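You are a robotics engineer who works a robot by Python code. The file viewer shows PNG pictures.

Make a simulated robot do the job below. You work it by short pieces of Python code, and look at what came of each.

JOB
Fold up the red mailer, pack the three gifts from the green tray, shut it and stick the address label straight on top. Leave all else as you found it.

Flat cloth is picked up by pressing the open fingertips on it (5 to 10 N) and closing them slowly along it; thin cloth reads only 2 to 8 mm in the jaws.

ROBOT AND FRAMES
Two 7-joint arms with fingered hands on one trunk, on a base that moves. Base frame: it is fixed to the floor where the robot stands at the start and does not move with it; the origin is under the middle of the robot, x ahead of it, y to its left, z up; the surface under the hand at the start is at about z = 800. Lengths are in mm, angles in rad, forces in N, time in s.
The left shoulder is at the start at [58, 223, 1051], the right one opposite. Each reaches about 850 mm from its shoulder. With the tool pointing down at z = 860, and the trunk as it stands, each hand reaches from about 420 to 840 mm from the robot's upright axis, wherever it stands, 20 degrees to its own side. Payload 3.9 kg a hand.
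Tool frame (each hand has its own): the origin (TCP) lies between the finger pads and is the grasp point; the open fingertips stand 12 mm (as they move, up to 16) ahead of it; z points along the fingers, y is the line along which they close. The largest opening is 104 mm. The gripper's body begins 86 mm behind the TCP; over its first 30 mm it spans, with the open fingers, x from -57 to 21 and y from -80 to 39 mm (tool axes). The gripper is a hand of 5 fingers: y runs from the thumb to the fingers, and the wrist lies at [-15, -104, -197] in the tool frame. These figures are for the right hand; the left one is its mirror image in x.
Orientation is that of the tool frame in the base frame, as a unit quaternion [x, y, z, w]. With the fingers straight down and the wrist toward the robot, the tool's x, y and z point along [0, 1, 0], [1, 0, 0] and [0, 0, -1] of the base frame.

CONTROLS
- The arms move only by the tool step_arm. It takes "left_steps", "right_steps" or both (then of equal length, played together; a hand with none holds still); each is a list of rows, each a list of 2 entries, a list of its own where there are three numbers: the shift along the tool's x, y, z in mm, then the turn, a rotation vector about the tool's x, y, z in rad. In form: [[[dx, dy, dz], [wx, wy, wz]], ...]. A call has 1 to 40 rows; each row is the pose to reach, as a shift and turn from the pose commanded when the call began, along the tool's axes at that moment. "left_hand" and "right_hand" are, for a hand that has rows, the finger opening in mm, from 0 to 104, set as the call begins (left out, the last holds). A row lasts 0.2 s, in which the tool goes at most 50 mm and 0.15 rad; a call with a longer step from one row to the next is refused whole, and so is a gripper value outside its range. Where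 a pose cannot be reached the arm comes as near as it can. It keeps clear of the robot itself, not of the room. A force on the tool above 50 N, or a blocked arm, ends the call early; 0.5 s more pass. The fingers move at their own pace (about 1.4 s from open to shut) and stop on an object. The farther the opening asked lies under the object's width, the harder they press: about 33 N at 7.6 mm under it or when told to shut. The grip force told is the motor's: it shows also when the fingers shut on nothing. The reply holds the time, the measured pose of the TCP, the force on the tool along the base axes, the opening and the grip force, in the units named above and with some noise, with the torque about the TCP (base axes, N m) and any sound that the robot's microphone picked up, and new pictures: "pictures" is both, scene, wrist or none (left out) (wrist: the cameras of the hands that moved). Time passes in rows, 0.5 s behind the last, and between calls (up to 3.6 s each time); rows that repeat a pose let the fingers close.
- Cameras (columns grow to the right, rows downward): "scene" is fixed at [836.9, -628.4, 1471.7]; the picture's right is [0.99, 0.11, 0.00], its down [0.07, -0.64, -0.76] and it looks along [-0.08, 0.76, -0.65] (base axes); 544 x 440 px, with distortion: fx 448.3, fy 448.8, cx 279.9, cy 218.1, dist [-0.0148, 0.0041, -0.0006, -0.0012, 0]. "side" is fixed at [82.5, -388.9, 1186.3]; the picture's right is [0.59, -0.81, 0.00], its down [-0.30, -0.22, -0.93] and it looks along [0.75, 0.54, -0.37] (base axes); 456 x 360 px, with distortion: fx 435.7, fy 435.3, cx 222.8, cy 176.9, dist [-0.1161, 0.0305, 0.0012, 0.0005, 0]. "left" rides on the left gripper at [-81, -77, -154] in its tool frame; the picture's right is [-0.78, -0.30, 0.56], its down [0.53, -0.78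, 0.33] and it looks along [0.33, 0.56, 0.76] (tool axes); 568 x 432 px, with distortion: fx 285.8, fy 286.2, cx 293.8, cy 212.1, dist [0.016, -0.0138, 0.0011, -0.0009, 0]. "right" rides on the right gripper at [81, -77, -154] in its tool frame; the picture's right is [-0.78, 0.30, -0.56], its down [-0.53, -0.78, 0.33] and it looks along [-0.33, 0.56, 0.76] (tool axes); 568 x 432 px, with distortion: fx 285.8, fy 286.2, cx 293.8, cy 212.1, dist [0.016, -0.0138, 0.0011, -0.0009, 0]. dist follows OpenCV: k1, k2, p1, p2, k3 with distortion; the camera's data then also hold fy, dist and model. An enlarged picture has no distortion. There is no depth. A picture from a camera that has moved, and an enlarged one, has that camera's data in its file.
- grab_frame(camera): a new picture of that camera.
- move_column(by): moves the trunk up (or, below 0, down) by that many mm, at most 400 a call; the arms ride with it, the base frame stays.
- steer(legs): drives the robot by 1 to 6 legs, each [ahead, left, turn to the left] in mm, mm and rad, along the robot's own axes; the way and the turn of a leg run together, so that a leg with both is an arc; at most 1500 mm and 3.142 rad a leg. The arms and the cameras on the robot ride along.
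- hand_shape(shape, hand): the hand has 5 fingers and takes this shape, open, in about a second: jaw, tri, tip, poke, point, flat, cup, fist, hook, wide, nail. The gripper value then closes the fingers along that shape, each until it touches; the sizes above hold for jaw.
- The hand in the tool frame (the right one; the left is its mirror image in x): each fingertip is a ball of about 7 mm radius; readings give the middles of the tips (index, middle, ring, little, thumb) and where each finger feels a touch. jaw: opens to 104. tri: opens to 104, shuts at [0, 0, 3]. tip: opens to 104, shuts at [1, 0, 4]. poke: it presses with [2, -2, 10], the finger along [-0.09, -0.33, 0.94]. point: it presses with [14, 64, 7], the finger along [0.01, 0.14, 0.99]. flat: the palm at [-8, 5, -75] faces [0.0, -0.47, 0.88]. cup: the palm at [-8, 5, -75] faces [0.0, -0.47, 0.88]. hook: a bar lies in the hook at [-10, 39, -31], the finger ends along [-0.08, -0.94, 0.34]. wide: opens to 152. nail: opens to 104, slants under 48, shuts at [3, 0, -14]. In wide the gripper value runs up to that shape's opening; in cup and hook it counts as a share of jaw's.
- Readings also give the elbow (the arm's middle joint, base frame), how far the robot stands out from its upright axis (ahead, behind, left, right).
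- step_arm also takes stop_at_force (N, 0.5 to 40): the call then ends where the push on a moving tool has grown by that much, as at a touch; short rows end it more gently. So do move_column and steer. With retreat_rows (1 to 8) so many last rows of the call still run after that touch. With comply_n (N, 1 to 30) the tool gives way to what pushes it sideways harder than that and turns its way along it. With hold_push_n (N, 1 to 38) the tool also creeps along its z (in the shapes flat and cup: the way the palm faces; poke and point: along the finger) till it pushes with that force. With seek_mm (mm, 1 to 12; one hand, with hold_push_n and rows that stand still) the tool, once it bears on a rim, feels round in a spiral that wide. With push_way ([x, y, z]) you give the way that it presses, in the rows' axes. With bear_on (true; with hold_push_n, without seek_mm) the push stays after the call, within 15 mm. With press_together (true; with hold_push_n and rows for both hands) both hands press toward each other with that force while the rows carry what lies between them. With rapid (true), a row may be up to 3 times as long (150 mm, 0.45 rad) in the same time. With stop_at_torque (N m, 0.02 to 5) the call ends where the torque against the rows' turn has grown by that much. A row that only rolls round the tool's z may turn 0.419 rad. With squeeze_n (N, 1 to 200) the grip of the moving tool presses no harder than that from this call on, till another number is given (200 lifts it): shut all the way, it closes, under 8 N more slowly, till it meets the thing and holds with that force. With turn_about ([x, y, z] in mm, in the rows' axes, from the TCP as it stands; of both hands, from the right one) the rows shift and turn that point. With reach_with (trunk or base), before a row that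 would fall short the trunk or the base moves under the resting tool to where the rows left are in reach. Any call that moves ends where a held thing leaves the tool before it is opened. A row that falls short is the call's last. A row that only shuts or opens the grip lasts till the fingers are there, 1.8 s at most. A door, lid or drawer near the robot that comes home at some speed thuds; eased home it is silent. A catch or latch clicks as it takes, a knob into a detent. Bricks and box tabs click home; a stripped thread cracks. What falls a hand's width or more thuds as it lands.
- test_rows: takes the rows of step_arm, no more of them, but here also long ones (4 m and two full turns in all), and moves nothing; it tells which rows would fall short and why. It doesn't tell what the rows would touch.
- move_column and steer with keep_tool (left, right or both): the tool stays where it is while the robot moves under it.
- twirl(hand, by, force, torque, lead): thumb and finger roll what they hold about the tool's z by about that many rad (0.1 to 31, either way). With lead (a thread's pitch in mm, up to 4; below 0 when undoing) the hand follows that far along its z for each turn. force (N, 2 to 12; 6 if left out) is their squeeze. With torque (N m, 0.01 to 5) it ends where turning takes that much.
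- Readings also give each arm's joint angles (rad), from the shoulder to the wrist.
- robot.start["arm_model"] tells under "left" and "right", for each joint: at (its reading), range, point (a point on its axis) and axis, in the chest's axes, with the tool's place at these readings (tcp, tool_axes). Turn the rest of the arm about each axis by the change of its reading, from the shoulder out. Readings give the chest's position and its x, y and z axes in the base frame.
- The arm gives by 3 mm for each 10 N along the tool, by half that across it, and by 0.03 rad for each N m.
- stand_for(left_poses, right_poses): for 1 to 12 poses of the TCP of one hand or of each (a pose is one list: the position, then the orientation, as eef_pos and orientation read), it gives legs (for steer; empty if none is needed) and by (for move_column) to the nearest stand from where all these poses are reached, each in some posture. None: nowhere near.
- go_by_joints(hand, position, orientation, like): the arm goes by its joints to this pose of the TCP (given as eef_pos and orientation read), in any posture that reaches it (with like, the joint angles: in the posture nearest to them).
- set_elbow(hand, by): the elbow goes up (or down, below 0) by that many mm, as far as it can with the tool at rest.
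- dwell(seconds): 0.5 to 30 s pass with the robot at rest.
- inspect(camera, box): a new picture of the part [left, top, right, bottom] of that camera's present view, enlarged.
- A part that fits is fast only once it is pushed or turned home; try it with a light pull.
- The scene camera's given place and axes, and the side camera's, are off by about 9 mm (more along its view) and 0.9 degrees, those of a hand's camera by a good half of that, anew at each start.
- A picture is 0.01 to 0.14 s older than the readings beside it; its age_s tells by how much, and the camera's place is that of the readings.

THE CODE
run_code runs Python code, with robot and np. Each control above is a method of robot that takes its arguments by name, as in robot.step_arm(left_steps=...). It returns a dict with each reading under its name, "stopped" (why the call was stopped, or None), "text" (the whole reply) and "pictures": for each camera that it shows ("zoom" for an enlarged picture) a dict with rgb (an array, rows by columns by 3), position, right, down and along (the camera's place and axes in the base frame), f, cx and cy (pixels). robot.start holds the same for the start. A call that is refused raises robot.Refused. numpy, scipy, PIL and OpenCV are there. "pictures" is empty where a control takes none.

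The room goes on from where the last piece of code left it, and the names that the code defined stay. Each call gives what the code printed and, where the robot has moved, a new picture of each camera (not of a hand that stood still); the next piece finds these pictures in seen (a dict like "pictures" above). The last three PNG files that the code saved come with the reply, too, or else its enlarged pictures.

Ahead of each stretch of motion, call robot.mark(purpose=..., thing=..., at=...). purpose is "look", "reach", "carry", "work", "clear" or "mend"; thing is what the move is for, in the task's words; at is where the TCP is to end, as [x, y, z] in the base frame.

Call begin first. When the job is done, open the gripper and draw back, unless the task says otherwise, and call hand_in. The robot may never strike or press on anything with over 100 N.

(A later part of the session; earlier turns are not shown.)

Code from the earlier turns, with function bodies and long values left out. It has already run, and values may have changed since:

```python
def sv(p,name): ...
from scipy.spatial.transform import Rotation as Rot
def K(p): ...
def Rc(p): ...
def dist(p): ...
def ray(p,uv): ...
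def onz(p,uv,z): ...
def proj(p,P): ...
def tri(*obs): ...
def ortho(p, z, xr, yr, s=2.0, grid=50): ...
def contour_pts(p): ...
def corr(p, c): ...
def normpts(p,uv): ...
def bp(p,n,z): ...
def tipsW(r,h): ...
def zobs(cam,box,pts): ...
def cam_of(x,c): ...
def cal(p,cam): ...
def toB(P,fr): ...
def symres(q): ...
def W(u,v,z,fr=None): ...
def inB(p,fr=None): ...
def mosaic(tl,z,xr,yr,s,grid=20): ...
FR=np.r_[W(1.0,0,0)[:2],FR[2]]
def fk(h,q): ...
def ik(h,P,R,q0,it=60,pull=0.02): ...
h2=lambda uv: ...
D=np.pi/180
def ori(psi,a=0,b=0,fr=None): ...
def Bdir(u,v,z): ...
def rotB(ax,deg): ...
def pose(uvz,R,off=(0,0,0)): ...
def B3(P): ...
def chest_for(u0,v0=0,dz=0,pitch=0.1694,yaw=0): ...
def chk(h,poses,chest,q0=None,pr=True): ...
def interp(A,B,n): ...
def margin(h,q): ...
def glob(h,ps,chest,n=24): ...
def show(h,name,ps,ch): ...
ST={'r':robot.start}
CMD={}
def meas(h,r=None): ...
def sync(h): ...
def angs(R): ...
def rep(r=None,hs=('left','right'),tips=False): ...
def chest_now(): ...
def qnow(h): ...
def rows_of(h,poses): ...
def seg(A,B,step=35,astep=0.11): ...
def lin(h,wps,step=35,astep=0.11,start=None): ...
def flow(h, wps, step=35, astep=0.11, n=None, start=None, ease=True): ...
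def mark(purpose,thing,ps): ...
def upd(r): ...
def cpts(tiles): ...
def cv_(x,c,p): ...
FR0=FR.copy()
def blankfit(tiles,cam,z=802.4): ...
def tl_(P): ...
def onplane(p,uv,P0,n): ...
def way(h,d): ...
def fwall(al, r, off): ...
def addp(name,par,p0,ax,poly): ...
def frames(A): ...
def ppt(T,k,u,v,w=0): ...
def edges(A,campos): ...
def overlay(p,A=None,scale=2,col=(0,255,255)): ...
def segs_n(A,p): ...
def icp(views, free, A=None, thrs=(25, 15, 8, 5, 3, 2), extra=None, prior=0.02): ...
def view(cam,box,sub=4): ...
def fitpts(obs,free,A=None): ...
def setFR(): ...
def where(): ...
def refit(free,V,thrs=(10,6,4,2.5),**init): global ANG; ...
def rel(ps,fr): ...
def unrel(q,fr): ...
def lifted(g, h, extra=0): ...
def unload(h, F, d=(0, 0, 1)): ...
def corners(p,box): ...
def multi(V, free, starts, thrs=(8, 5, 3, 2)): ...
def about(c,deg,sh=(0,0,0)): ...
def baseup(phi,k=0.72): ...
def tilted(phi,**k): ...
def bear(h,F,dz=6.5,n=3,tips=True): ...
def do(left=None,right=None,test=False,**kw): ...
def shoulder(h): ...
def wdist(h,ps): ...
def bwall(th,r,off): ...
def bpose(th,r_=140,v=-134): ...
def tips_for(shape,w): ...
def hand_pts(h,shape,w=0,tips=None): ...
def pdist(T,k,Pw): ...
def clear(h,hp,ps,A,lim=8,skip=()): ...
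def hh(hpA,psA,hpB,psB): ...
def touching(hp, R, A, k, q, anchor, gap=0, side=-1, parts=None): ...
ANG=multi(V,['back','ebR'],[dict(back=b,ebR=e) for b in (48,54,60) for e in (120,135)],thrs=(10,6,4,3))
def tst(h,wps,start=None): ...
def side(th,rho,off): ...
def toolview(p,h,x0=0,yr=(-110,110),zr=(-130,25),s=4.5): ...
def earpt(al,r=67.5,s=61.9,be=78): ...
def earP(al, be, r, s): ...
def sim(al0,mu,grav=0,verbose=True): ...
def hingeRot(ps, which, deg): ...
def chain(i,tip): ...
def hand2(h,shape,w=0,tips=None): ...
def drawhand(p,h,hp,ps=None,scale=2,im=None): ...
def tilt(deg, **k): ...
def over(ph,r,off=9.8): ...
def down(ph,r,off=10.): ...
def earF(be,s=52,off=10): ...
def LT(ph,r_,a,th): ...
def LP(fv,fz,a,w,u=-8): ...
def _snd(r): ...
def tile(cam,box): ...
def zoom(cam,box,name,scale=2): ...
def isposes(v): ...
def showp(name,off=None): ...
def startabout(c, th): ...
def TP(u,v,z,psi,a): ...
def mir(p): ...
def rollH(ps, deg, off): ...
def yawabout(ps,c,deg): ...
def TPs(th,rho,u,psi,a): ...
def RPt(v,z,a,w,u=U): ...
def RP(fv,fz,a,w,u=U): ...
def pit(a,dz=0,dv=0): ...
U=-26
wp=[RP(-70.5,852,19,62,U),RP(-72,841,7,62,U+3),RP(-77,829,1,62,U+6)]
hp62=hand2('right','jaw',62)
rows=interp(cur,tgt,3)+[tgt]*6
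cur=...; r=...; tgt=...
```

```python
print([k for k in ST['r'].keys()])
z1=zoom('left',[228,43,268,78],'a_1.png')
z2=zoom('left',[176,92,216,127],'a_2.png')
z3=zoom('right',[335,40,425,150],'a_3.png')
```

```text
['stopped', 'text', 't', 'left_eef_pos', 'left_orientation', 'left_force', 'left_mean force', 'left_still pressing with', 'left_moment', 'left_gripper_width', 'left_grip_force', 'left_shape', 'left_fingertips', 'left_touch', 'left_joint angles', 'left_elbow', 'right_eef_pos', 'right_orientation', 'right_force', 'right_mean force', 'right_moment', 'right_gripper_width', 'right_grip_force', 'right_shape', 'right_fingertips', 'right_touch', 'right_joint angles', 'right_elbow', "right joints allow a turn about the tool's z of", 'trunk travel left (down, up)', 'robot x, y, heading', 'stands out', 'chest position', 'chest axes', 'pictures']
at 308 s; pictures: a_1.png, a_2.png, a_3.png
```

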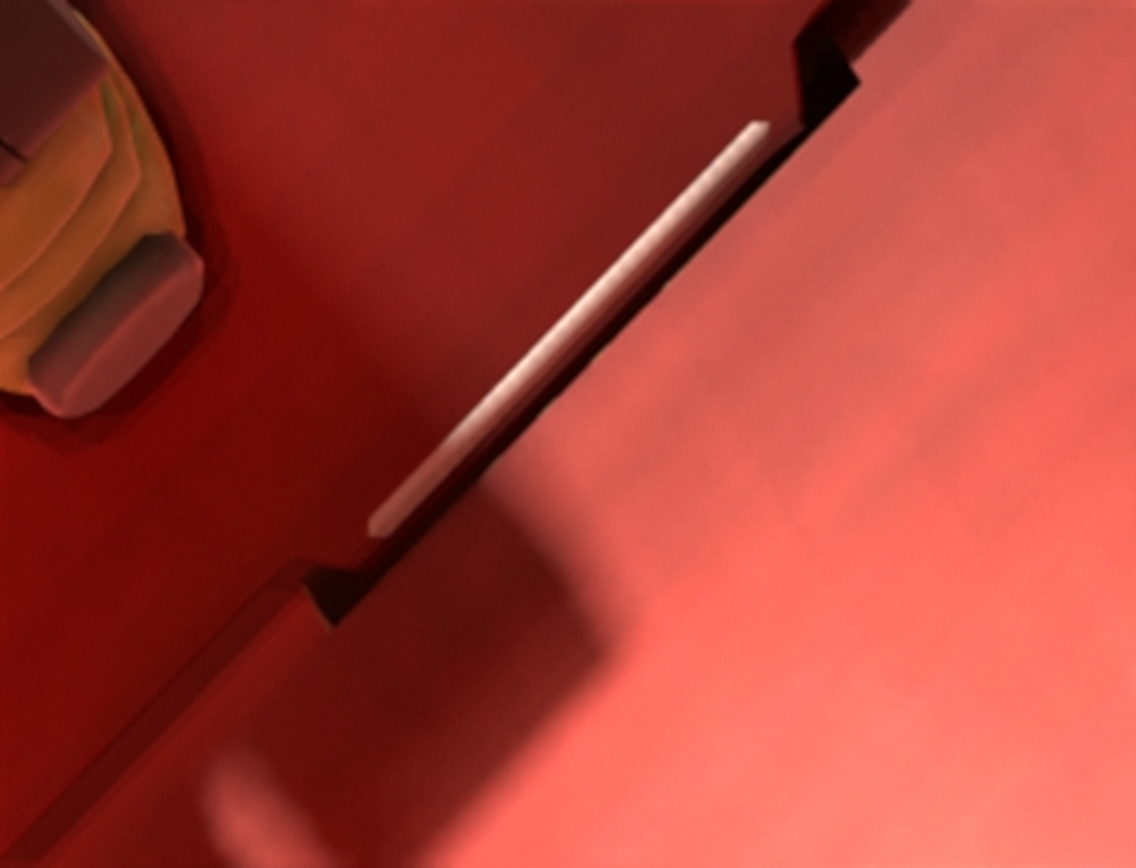

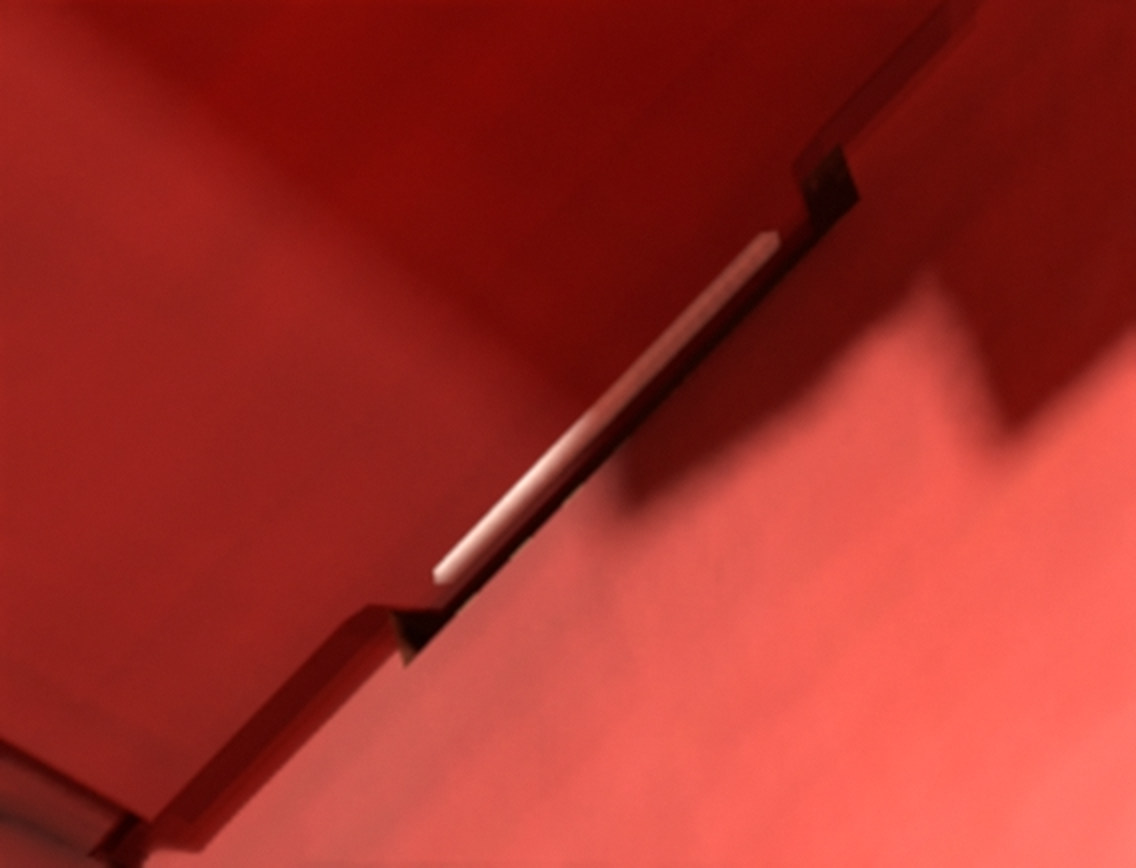

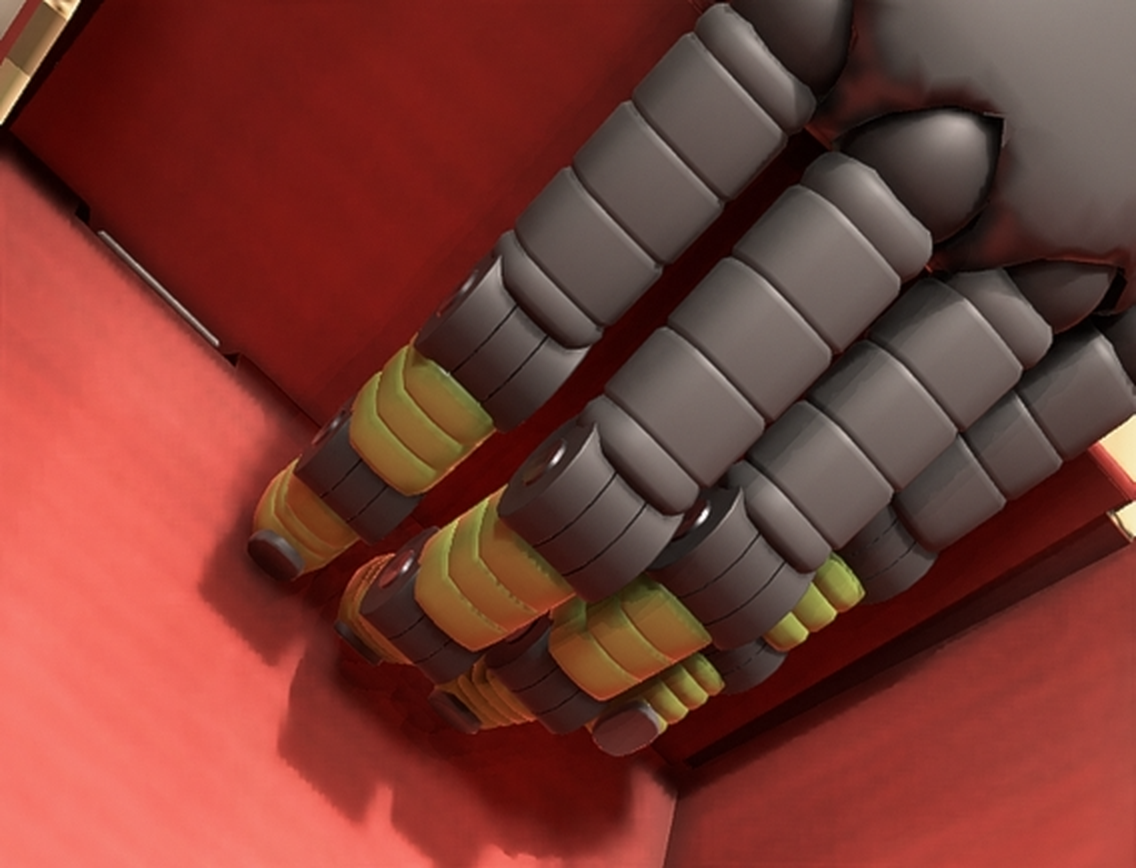

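```python
p=cal(z2,'left')
def relpt(p,ref_uv,uv,zref=802.6,du=0):
    a=B3(onz(p,h2(ref_uv),zref)); d=ray(p,h2(uv)); o=B3(p['position']); dd=B3(p['position']+d)-o
    t=(a[0]+du-o[0])/dd[0]; return np.round(a,1),np.round(o+t*dd,1)
print('back tab, outer root',relpt(p,(408,666),(370,605)))
print('back tab, inner root',relpt(p,(860,197),(793,168)))
print('back tab, inner tip',relpt(p,(860,197),(808,220),du=2))
print('back tab, outer tip',relpt(p,(408,666),(437,610),du=-2))
p1=cal(z1,'left')
print('front tab inner root',relpt(p1,(333,628),(300,562)))
print('front tab outer root',relpt(p1,(861,84),(795,45)))
```

```text
back tab, outer root (array([  56. , -112.5,  802.6]), array([[  56. ,  326.3, 1110.5],
       [ -78.8,  191.1,  975.6]]))
back tab, inner root (array([  23.8, -112.3,  802.6]), array([[  23.8,  294.1, 1078.3],
       [ -78.8,  191.2,  975.6]]))
back tab, inner tip (array([  23.8, -112.3,  802.6]), array([[  25.8,  296.1, 1080.3],
       [ -78.8,  191.2,  975.6]]))
back tab, outer tip (array([  56. , -112.5,  802.6]), array([[  54. ,  324.3, 1108.5],
       [ -78.8,  191.1,  975.6]]))
front tab inner root (array([ -26.2, -111.5,  802.6]), array([[ -26.2,  244.1, 1028.4],
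       [ -78.8,  191.3,  975.7]]))
front tab outer root (array([ -58. , -111.1,  802.6]), array([[-58. , 212.4, 996.6],
       [-78.9, 191.4, 975.7]]))
at 308 s; pictures: none, as the robot has not moved
```

```python
def relpt(p,ref_uv,uv,zref=802.6,du=0):
    a=B3(onz(p,h2(ref_uv),zref)); o_,d=ray(p,h2(uv)); o=B3(o_); dd=B3(o_+d)-o
    t=(a[0]+du-o[0])/dd[0]; q=o+t*dd
    t2=(-113.0-(-112-a[1])-o[1])/dd[1]
    return np.round(a,1),np.round(q,1),np.round(o+t2*dd,1)
print('back tab, outer root',relpt(p,(408,666),(370,605),du=-1))
print('back tab, inner root',relpt(p,(860,197),(793,168),du=1))
print('back tab, inner tip',relpt(p,(860,197),(808,220),du=3))
print('back tab, outer tip',relpt(p,(408,666),(437,610),du=-3))
print('front tab inner root',relpt(p1,(333,628),(300,562),du=-1))
print('front tab outer root',relpt(p1,(861,84),(795,45),du=1))
print('front tab outer tip',relpt(p1,(861,84),(803,122),du=3))
```

```text
back tab, outer root (array([  56. , -112.5,  802.6]), array([  55. , -113.8,  805.3]), array([  54.8, -113.5,  805.4]))
back tab, inner root (array([  23.8, -112.3,  802.6]), array([  24.8, -112.8,  805.6]), array([  24.9, -113.3,  805.3]))
back tab, inner tip (array([  23.8, -112.3,  802.6]), array([  26.8, -114. ,  802.6]), array([  26.5, -113.3,  803.1]))
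back tab, outer tip (array([  56. , -112.5,  802.6]), array([  53. , -113. ,  803.2]), array([  53.2, -113.5,  802.9]))
front tab inner root (array([ -26.2, -111.5,  802.6]), array([ -27.2, -111.7,  805.6]), array([ -27. , -112.5,  805.2]))
front tab outer root (array([ -58. , -111.1,  802.6]), array([ -57. , -111.1,  805.9]), array([ -56.9, -112.1,  805.3]))
front tab outer tip (array([ -58. , -111.1,  802.6]), array([ -55. , -113.6,  801.9]), array([ -55.1, -112.1,  802.7]))
at 308 s; pictures: none, as the robot has not moved
```

```python
cur=CMD['right']; tgt=(cur[0]+[0,0,-6],cur[1])
mark('work','right side flap: press tabs home',tgt)
r=do(right=interp(cur,tgt,4)+[tgt]*3,quiet=True); rep(hs=['right'],tips=True)
z1=zoom('left',[228,43,268,78],'a_1.png')
z2=zoom('left',[176,92,216,127],'a_2.png')
```

```text
r t 309.9 tcp [ -20.4 -124.5  831. ] ang [90.1  0.8 -0.2] F [-0.1 -4.4 13.1] w 15.0 g 31.5 q [0.85, 0.78, -1.06, 1.93, 1.42, -1.15, -0.63]
   tips [[-26.0, -106.4, 827.5], [-9.2, -105.6, 828.9], [5.6, -106.0, 830.5], [22.8, -104.4, 843.1], [-21.6, -124.3, 831.1]]
   > left_mean force: [2.02, 4.43, 17.5]
   > left_still pressing with: 18
   > left_touch: [[-9.8, 45.9, 11.1], [7.6, 44.2, 10.9], -, -, -]
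   > right_mean force: [-2.23, -4.01, 12.54]
   > right_touch: [[5.7, 14.3, 2.9], [-11.8, 14.0, 1.5], [-28.0, 13.9, -0.1], [-43.1, 14.3, -11.8], [1.3, 4.8, -0.7]]
   > right joints allow a turn about the tool's z of: [1.92, -2.967]
at 310 s; pictures: scene, side, a_1.png, a_2.png
```

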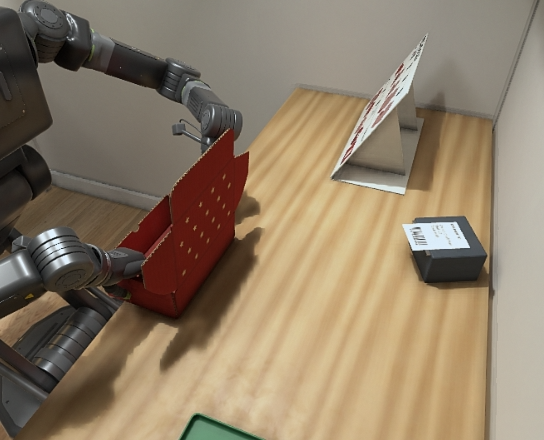

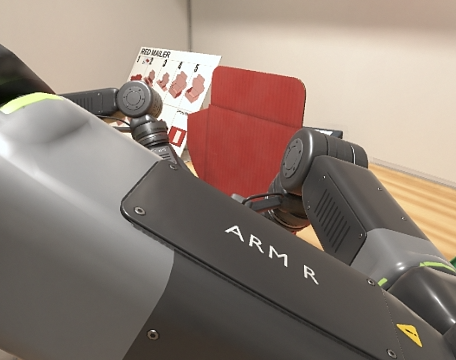

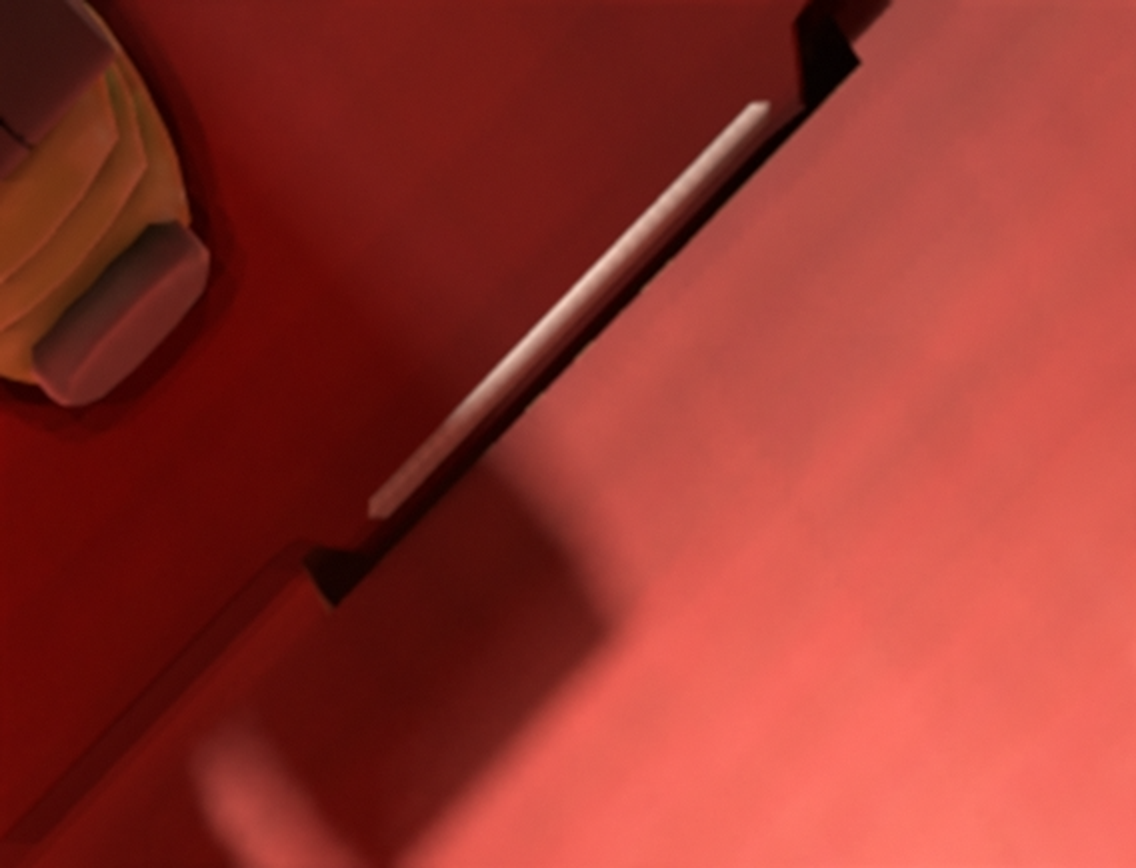

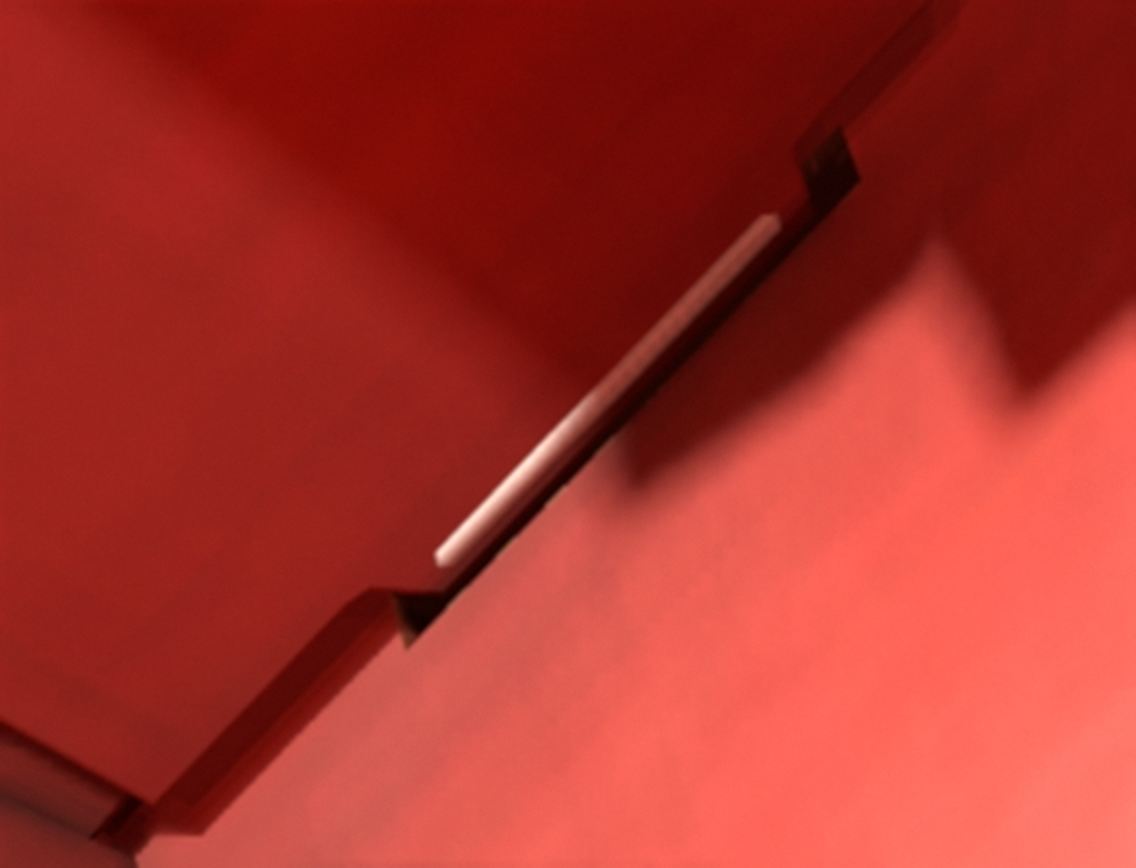

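```python
z1=zoom('right',[333,56,363,91],'a_1.png')
z2=zoom('right',[225,155,305,215],'a_2.png')
z3=zoom('left',[320,120,420,200],'a_3.png')
```

```text
at 310 s; pictures: a_1.png, a_2.png, a_3.png
```

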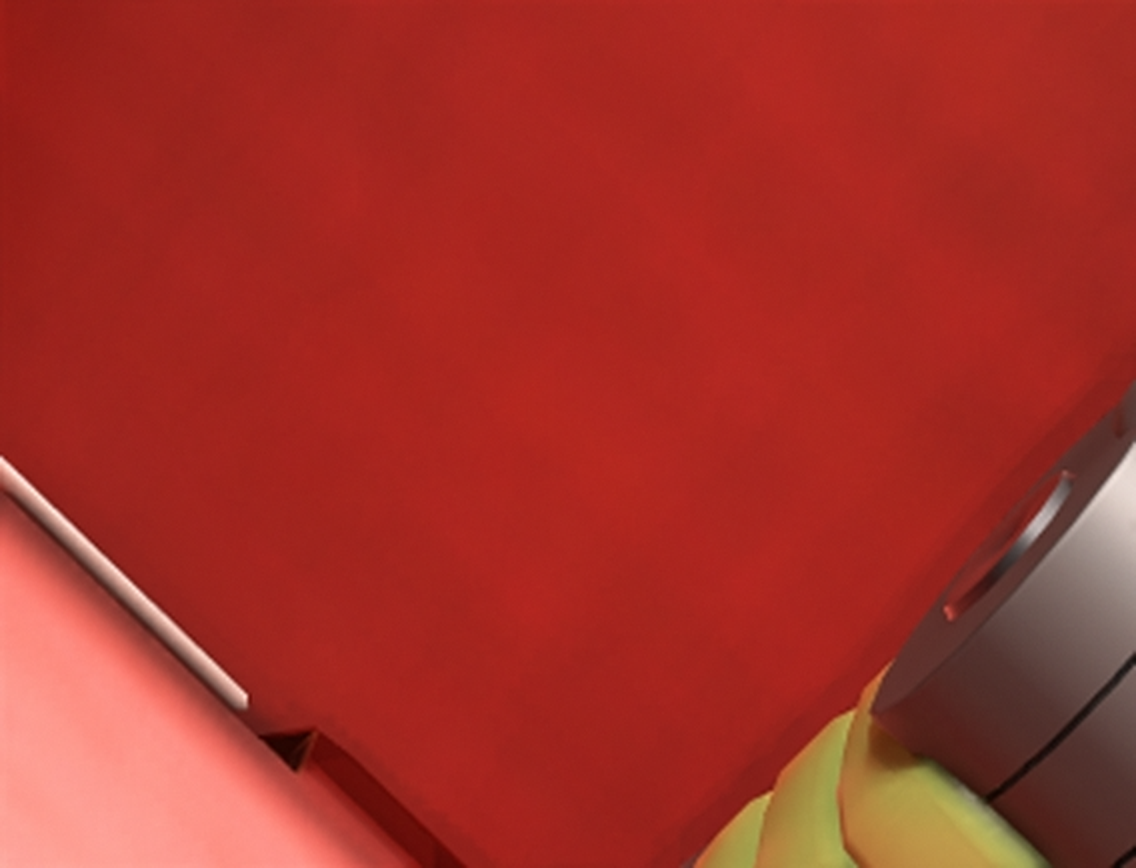

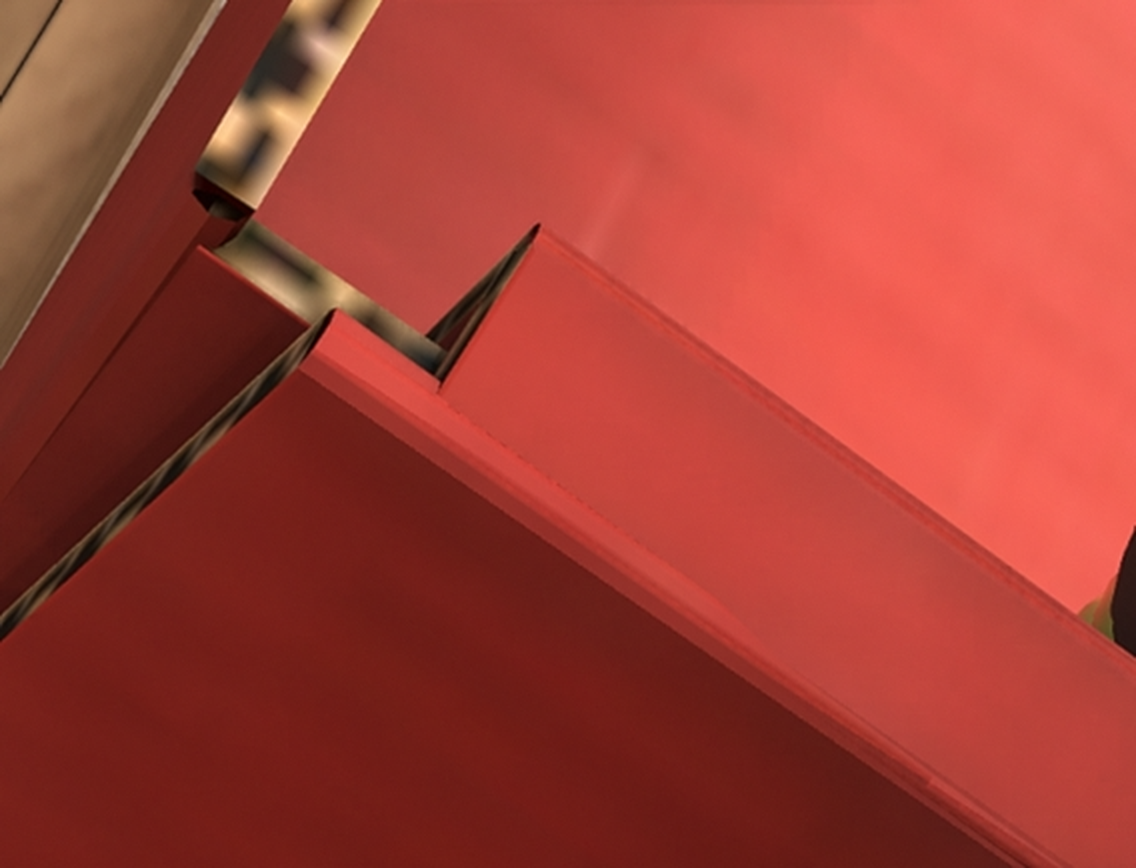

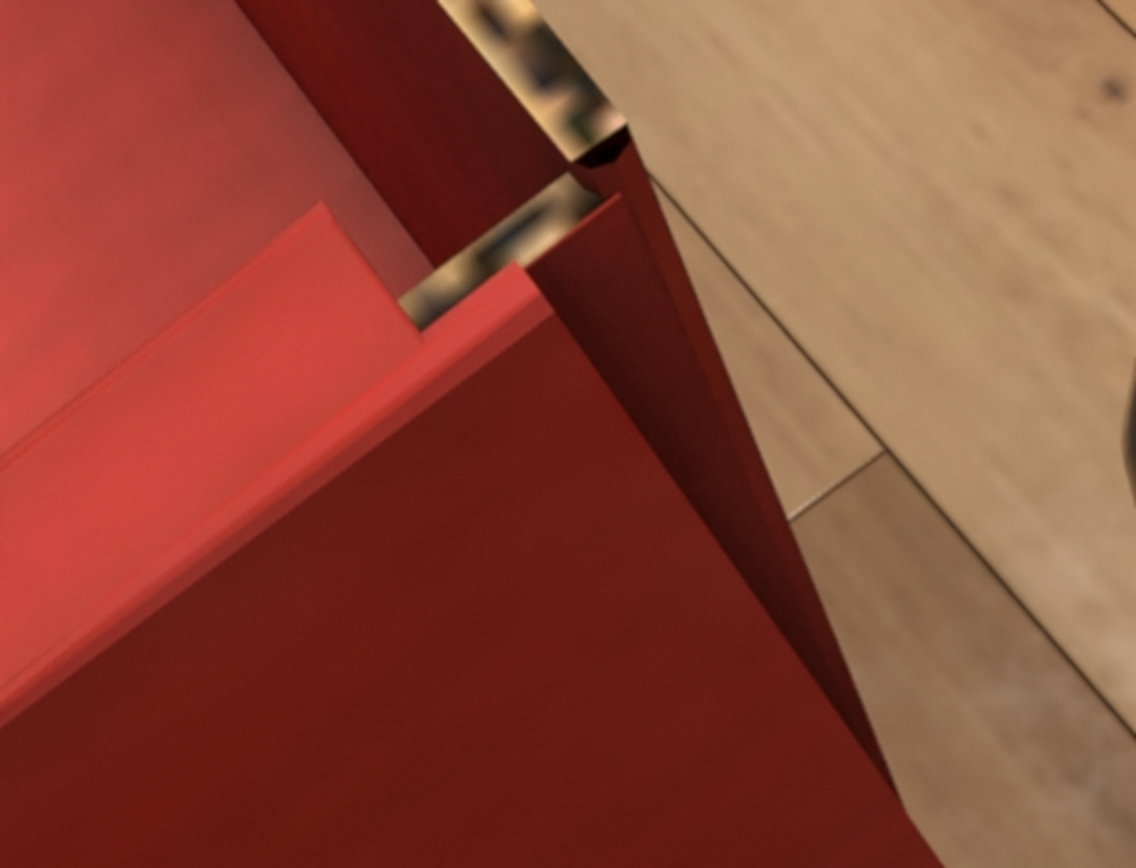

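```python
V=[view('scene',[60,130,280,340]),view('right',[100,0,468,432]),view('left',[60,0,468,330])]
refit(['x','y','th','front','back'],V,thrs=(5,3,2),outR=90,strR=80,innR=100,strL=80,innL=100,efR=90,ebR=90)
rep(tips=True)
gL=pose((-8,117.5,833),(-90,0))
cur=CMD['right']; upR=(cur[0]+[0,0,5.5],cur[1])
print(np.round(B3(CMD['left'][0]),1),np.round(B3(upR[0]),1))
mark('reach','red mailer: left wall',gL)
Lr=flow('left',[gL],n=4)+[gL]*6
r=do(left=Lr,right=interp(cur,upR,3),left_hand=0,squeeze_n=14,quiet=True); rep(tips=True)
```

```text
fit: {'x': 554.8, 'y': -8.8, 'th': -16.3, 'front': 85.2, 'back': 83.4} pts [0, 118, 250] rms 0.87
blank in start frame [-100.4   24.5] turn -1.3
l t 309.9 tcp [1.000e-01 1.286e+02 8.186e+02] ang [-92.5   4.6   0.5] F [ 0.4  4.7 17.6] w 72.0 g 0.0 q [0.79, 0.78, -0.92, 1.79, 1.46, -1.31, -0.88]
   tips [[-7.4, 86.5, 810.8], [8.1, 85.3, 812.0], [26.0, 83.9, 815.0], [40.0, 80.2, 829.0], [1.8, 172.0, 819.0]]
r t 309.9 tcp [ -19.4 -123.5  831. ] ang [90.2  0.8 -0.2] F [-0.1 -4.4 13.1] w 15.0 g 31.5 q [0.85, 0.78, -1.06, 1.93, 1.42, -1.15, -0.63]
   tips [[-25.0, -105.5, 827.5], [-8.1, -104.6, 828.9], [6.7, -105.0, 830.5], [23.8, -103.4, 843.1], [-20.6, -123.3, 831.1]]
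   > left_mean force: [2.02, 4.43, 17.5]
   > left_still pressing with: 18
   > left_touch: [[-9.8, 45.9, 11.1], [7.6, 44.2, 10.9], -, -, -]
   > right_mean force: [-2.23, -4.01, 12.54]
   > right_touch: [[5.7, 14.3, 2.9], [-11.8, 14.0, 1.5], [-28.0, 13.9, -0.1], [-43.1, 14.3, -11.8], [1.3, 4.8, -0.7]]
   > right joints allow a turn about the tool's z of: [1.92, -2.967]
[-7.000e-01  1.279e+02  8.085e+02] [ -19.5 -124.   830.4]
l t 312.4 tcp [ -7.2 117.3 832.9] ang [-90.1   0.1  -0. ] F [-0.2 -1.6  1.2] w 3.5 g 0.7 q [0.76, 0.81, -0.88, 1.85, 1.51, -1.27, -0.84]
   tips [[-13.6, 110.7, 827.6], [3.9, 109.4, 827.8], [20.6, 109.9, 831.9], [36.2, 109.6, 845.1], [-6.6, 130.8, 828.5]]
r t 312.4 tcp [ -19.5 -124.9  831.7] ang [90.2  1.2  0.2] F [-0.4  1.6  2.7] w 14.8 g 14.0 q [0.86, 0.78, -1.06, 1.93, 1.42, -1.16, -0.62]
   tips [[-25.3, -106.1, 827.1], [-10.1, -105.0, 829.0], [9.1, -106.1, 831.8], [23.6, -106.1, 843.2], [-21.2, -126.0, 831.1]]
   > left_mean force: [-0.01, -0.32, -0.04]
   > left_touch: [[-6.0, 1.1, 5.0], [10.3, 2.7, 4.4], [27.5, 1.7, 1.3], [43.1, 2.4, -11.1], [0.1, -7.8, 2.9]]
   > right_mean force: [-0.86, 0.85, 2.93]
   > right_touch: [[5.8, 13.7, 4.2], [-10.1, 13.8, 3.2], [-27.3, 14.4, -0.8], [-42.4, 14.2, -12.4], [0.7, 4.9, 1.1]]
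   > left joints allow a turn about the tool's z of: [2.618, -2.094]
   > right joints allow a turn about the tool's z of: [1.92, -2.967]
at 312 s; pictures: scene, left, side, 708_zoom.png, 709_zoom.png, 710_zoom.png
```

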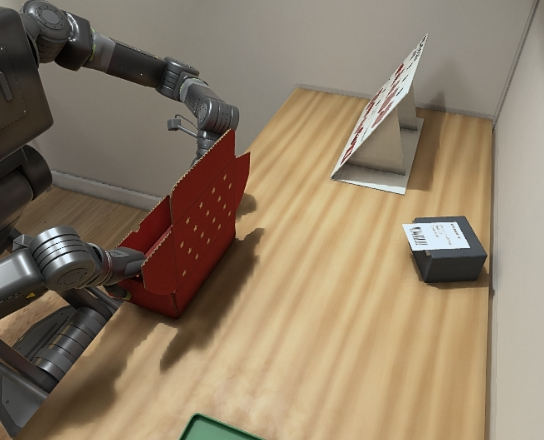

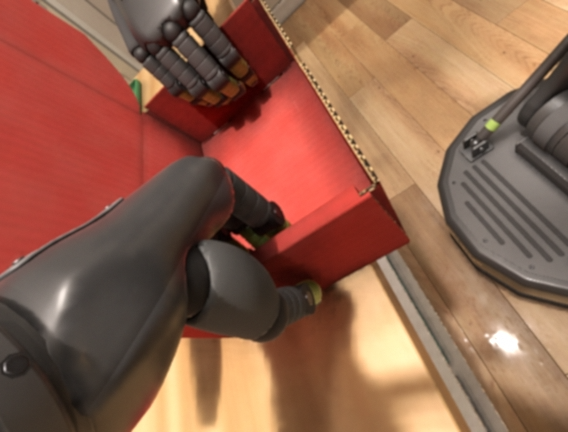

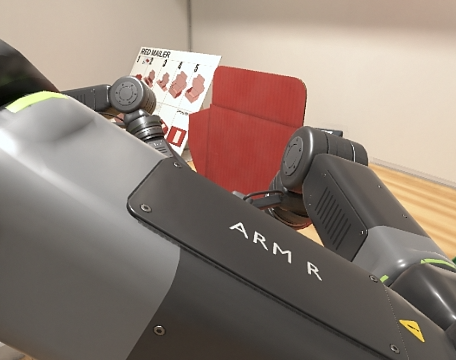

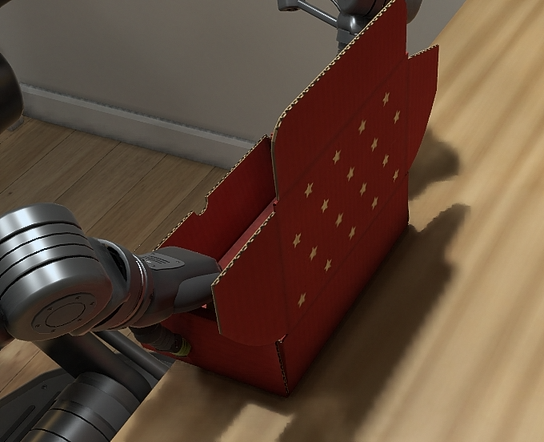

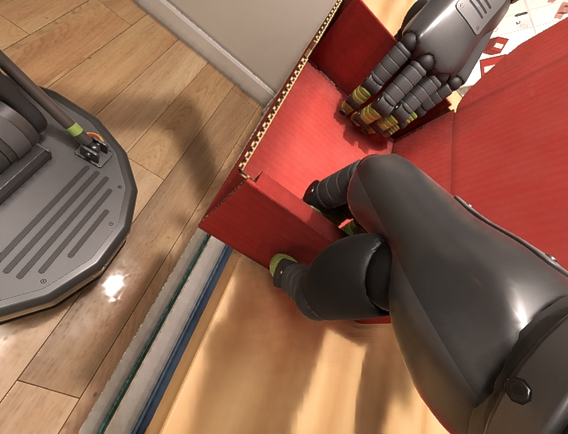

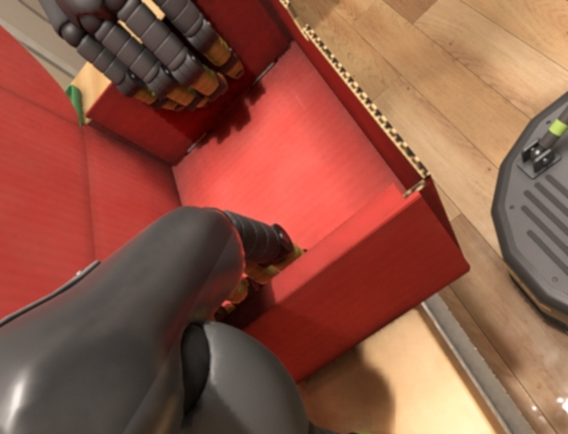

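```python
newP=W(-15,15,0,FR0); dth=FR0[2]-FR[2]; c0=W(0,2.4,0)
def mv(ps,dz=0): Ry=Rot.from_euler('z',dth); return (newP+Ry.apply(ps[0]-c0)+[0,0,dz],Ry*ps[1])
tL,tR_=mv(CMD['left']),mv(CMD['right'],1)
Lr=flow('left',[tL],n=7); Rr_=flow('right',[tR_],n=7)
mark('carry','red mailer: back onto the table',tR_)
r=do(left=Lr,right=Rr_,quiet=True); rep(tips=False)
ANG.update(x=newP[0],y=newP[1],th=FR0[2]/D); setFR()
def wallpos(h,r):
    t=r[h+'_touch']; f=[q for q in t[:3] if isinstance(q,(list,tuple))]; 
    return (np.mean([q[1] for q in f])+t[4][1])/2
print(r['left_touch'],r['right_touch'])
V=[view('scene',[60,90,380,380]),view('right',[100,0,468,432]),view('left',[60,0,468,330]),view('side',[90,40,400,360])]
refit(['x','y','th'],V,thrs=(6,4,3,2)); rep()
```

```text
l t 314.2 tcp [ 75.9 106.8 833.1] ang [-89.1   0.1  -0.4] F [-1.3 -2.1  3.2] w 3.2 g 13.8 q [0.9, 0.62, -0.89, 1.49, 1.51, -1.34, -0.97]
r t 314.2 tcp [  70.  -134.9  831.9] ang [91.9  1.2  0.5] F [-0.4  1.6  2.1] w 13.8 g 14.3 q [0.97, 0.64, -1.03, 1.55, 1.54, -1.25, -0.88]
   > left_touch: [[-6.6, 1.7, 4.7], [10.9, 2.5, 2.9], [27.1, 1.6, -0.3], [43.1, 0.9, -12.2], [0.1, -8.3, 3.5]]
   > right_touch: [[6.5, 14.6, 3.1], [-10.1, 13.8, 1.9], [-27.6, 13.8, 0.1], [-42.5, 13.9, -12.1], [0.0, 5.9, 0.9]]
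   > left joints allow a turn about the tool's z of: [2.269, -2.269]
   > right joints allow a turn about the tool's z of: [2.269, -2.443]
[[-6.6, 1.7, 4.7], [10.9, 2.5, 2.9], [27.1, 1.6, -0.3], [43.1, 0.9, -12.2], [0.1, -8.3, 3.5]] [[6.5, 14.6, 3.1], [-10.1, 13.8, 1.9], [-27.6, 13.8, 0.1], [-42.5, 13.9, -12.1], [0.0, 5.9, 0.9]]
fit: {'x': 636.5, 'y': -39.5, 'th': -15.2} pts [0, 76, 128, 48] rms 0.98
blank in start frame [-13.5  15.9] turn -0.2
l t 314.2 tcp [ -8.9 113.5 833.1] ang [-90.3   0.1  -0.4] F [-1.3 -2.1  3.2] w 3.2 g 13.8 q [0.9, 0.62, -0.89, 1.49, 1.51, -1.34, -0.97]
r t 314.2 tcp [ -19.6 -128.   831.9] ang [90.8  1.2  0.5] F [-0.3  1.6  2.1] w 13.8 g 14.3 q [0.97, 0.64, -1.03, 1.55, 1.54, -1.25, -0.88]
   > left_touch: [[-6.6, 1.7, 4.7], [10.9, 2.5, 2.9], [27.1, 1.6, -0.3], [43.1, 0.9, -12.2], [0.1, -8.3, 3.5]]
   > right_touch: [[6.5, 14.6, 3.1], [-10.1, 13.8, 1.9], [-27.6, 13.8, 0.1], [-42.5, 13.9, -12.1], [0.0, 5.9, 0.9]]
   > left joints allow a turn about the tool's z of: [2.269, -2.269]
   > right joints allow a turn about the tool's z of: [2.269, -2.443]
at 314 s; pictures: scene, right, left, side, 717_zoom.png, 718_zoom.png, 719_zoom.png
```

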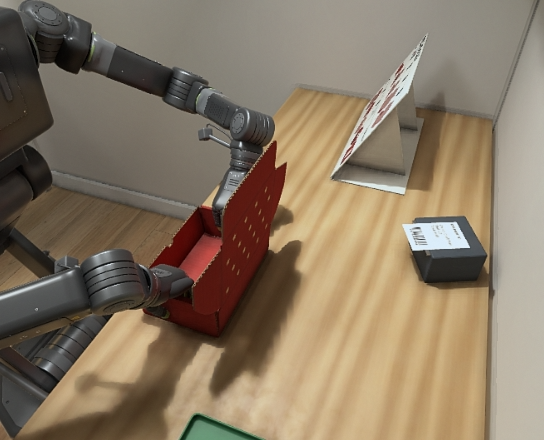

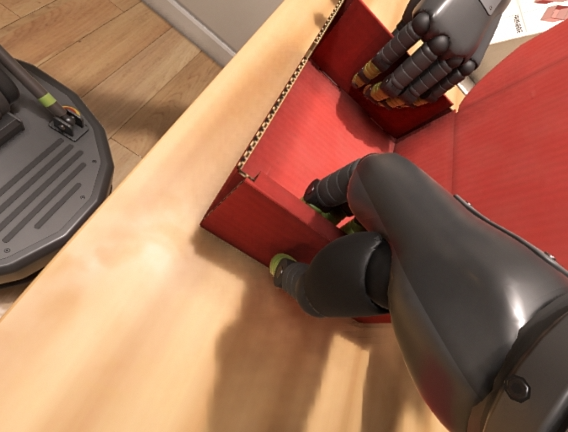

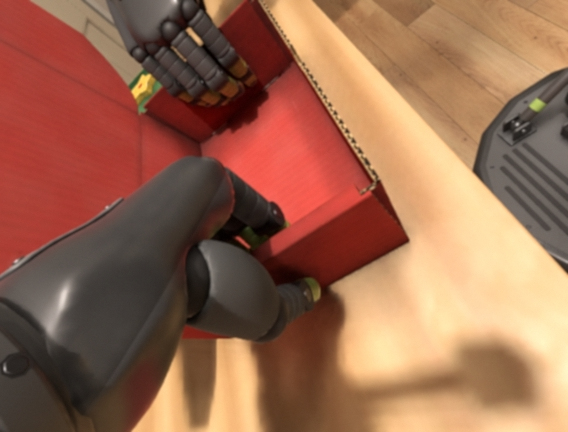

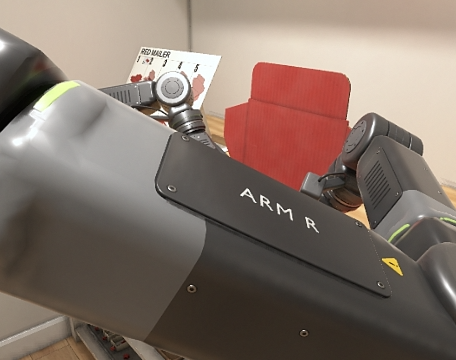

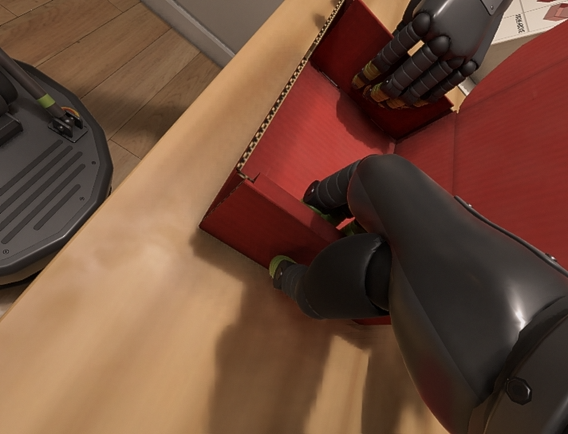

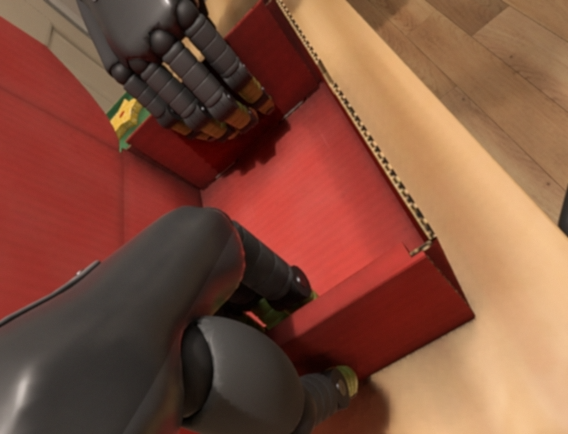

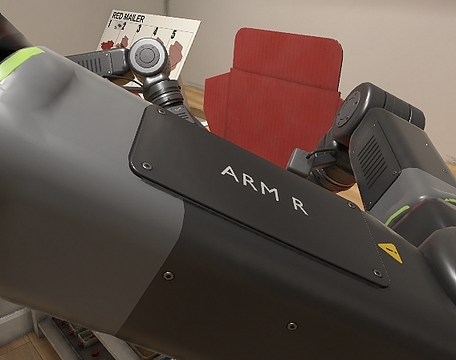

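```python
def relto(h,ps):  # command that should give this measured pose
    return (ps[0]+CMD[h][0]-meas(h)[0],ps[1])
print([np.round(CMD[h][0]-meas(h)[0],1) for h in ('left','right')])
topL=pose((-3,120.2,899),(-90,0)); topR=pose((-3,-121.6,899),(90,0))
mark('reach','side walls: tops',topR)
Lr=[CMD['left']]+flow('left',[pose((-7,117,850),(-90,0)),topL],n=6)
Rr_=[CMD['right']]+flow('right',[pose((-15,-120,850),(90,0)),topR],n=6)
r=do(left=Lr,right=Rr_,left_hand=32,right_hand=34,squeeze_n=32,quiet=True); rep(tips=True)
z1=zoom('left',[130,40,310,170],'a_1.png'); z2=zoom('right',[260,30,440,170],'a_2.png')
```

```text
[array([-0.8,  0.9, -0.1]), array([-0.7,  0.8, -0.5])]
l t 317.9 tcp [ -4.7 120.9 897.7] ang [-89.8   0.1  -0.2] F [-0.8 -0.2  0. ] w 31.4 g 0.0 q [1.0, 0.64, -0.84, 1.54, 1.56, -1.44, -0.88]
   tips [[-10.2, 97.3, 893.5], [7.3, 97.9, 893.7], [22.5, 98.6, 898.0], [37.9, 95.4, 910.0], [-4.6, 145.5, 895.1]]
r t 317.9 tcp [  -3.4 -120.8  899. ] ang [90.2  0.1 -0. ] F [ 0.2  0.6 -0.3] w 34.9 g 0.0 q [1.08, 0.62, -0.98, 1.57, 1.59, -1.35, -0.81]
   tips [[-9.6, -96.5, 894.8], [7.0, -96.2, 894.9], [24.5, -97.2, 899.0], [38.4, -94.2, 911.2], [-3.1, -145.7, 895.8]]
   > left joints allow a turn about the tool's z of: [2.269, -3.491]
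   > right joints allow a turn about the tool's z of: [3.491, -2.269]
at 318 s; pictures: scene, right, left, side, a_1.png, a_2.png
```

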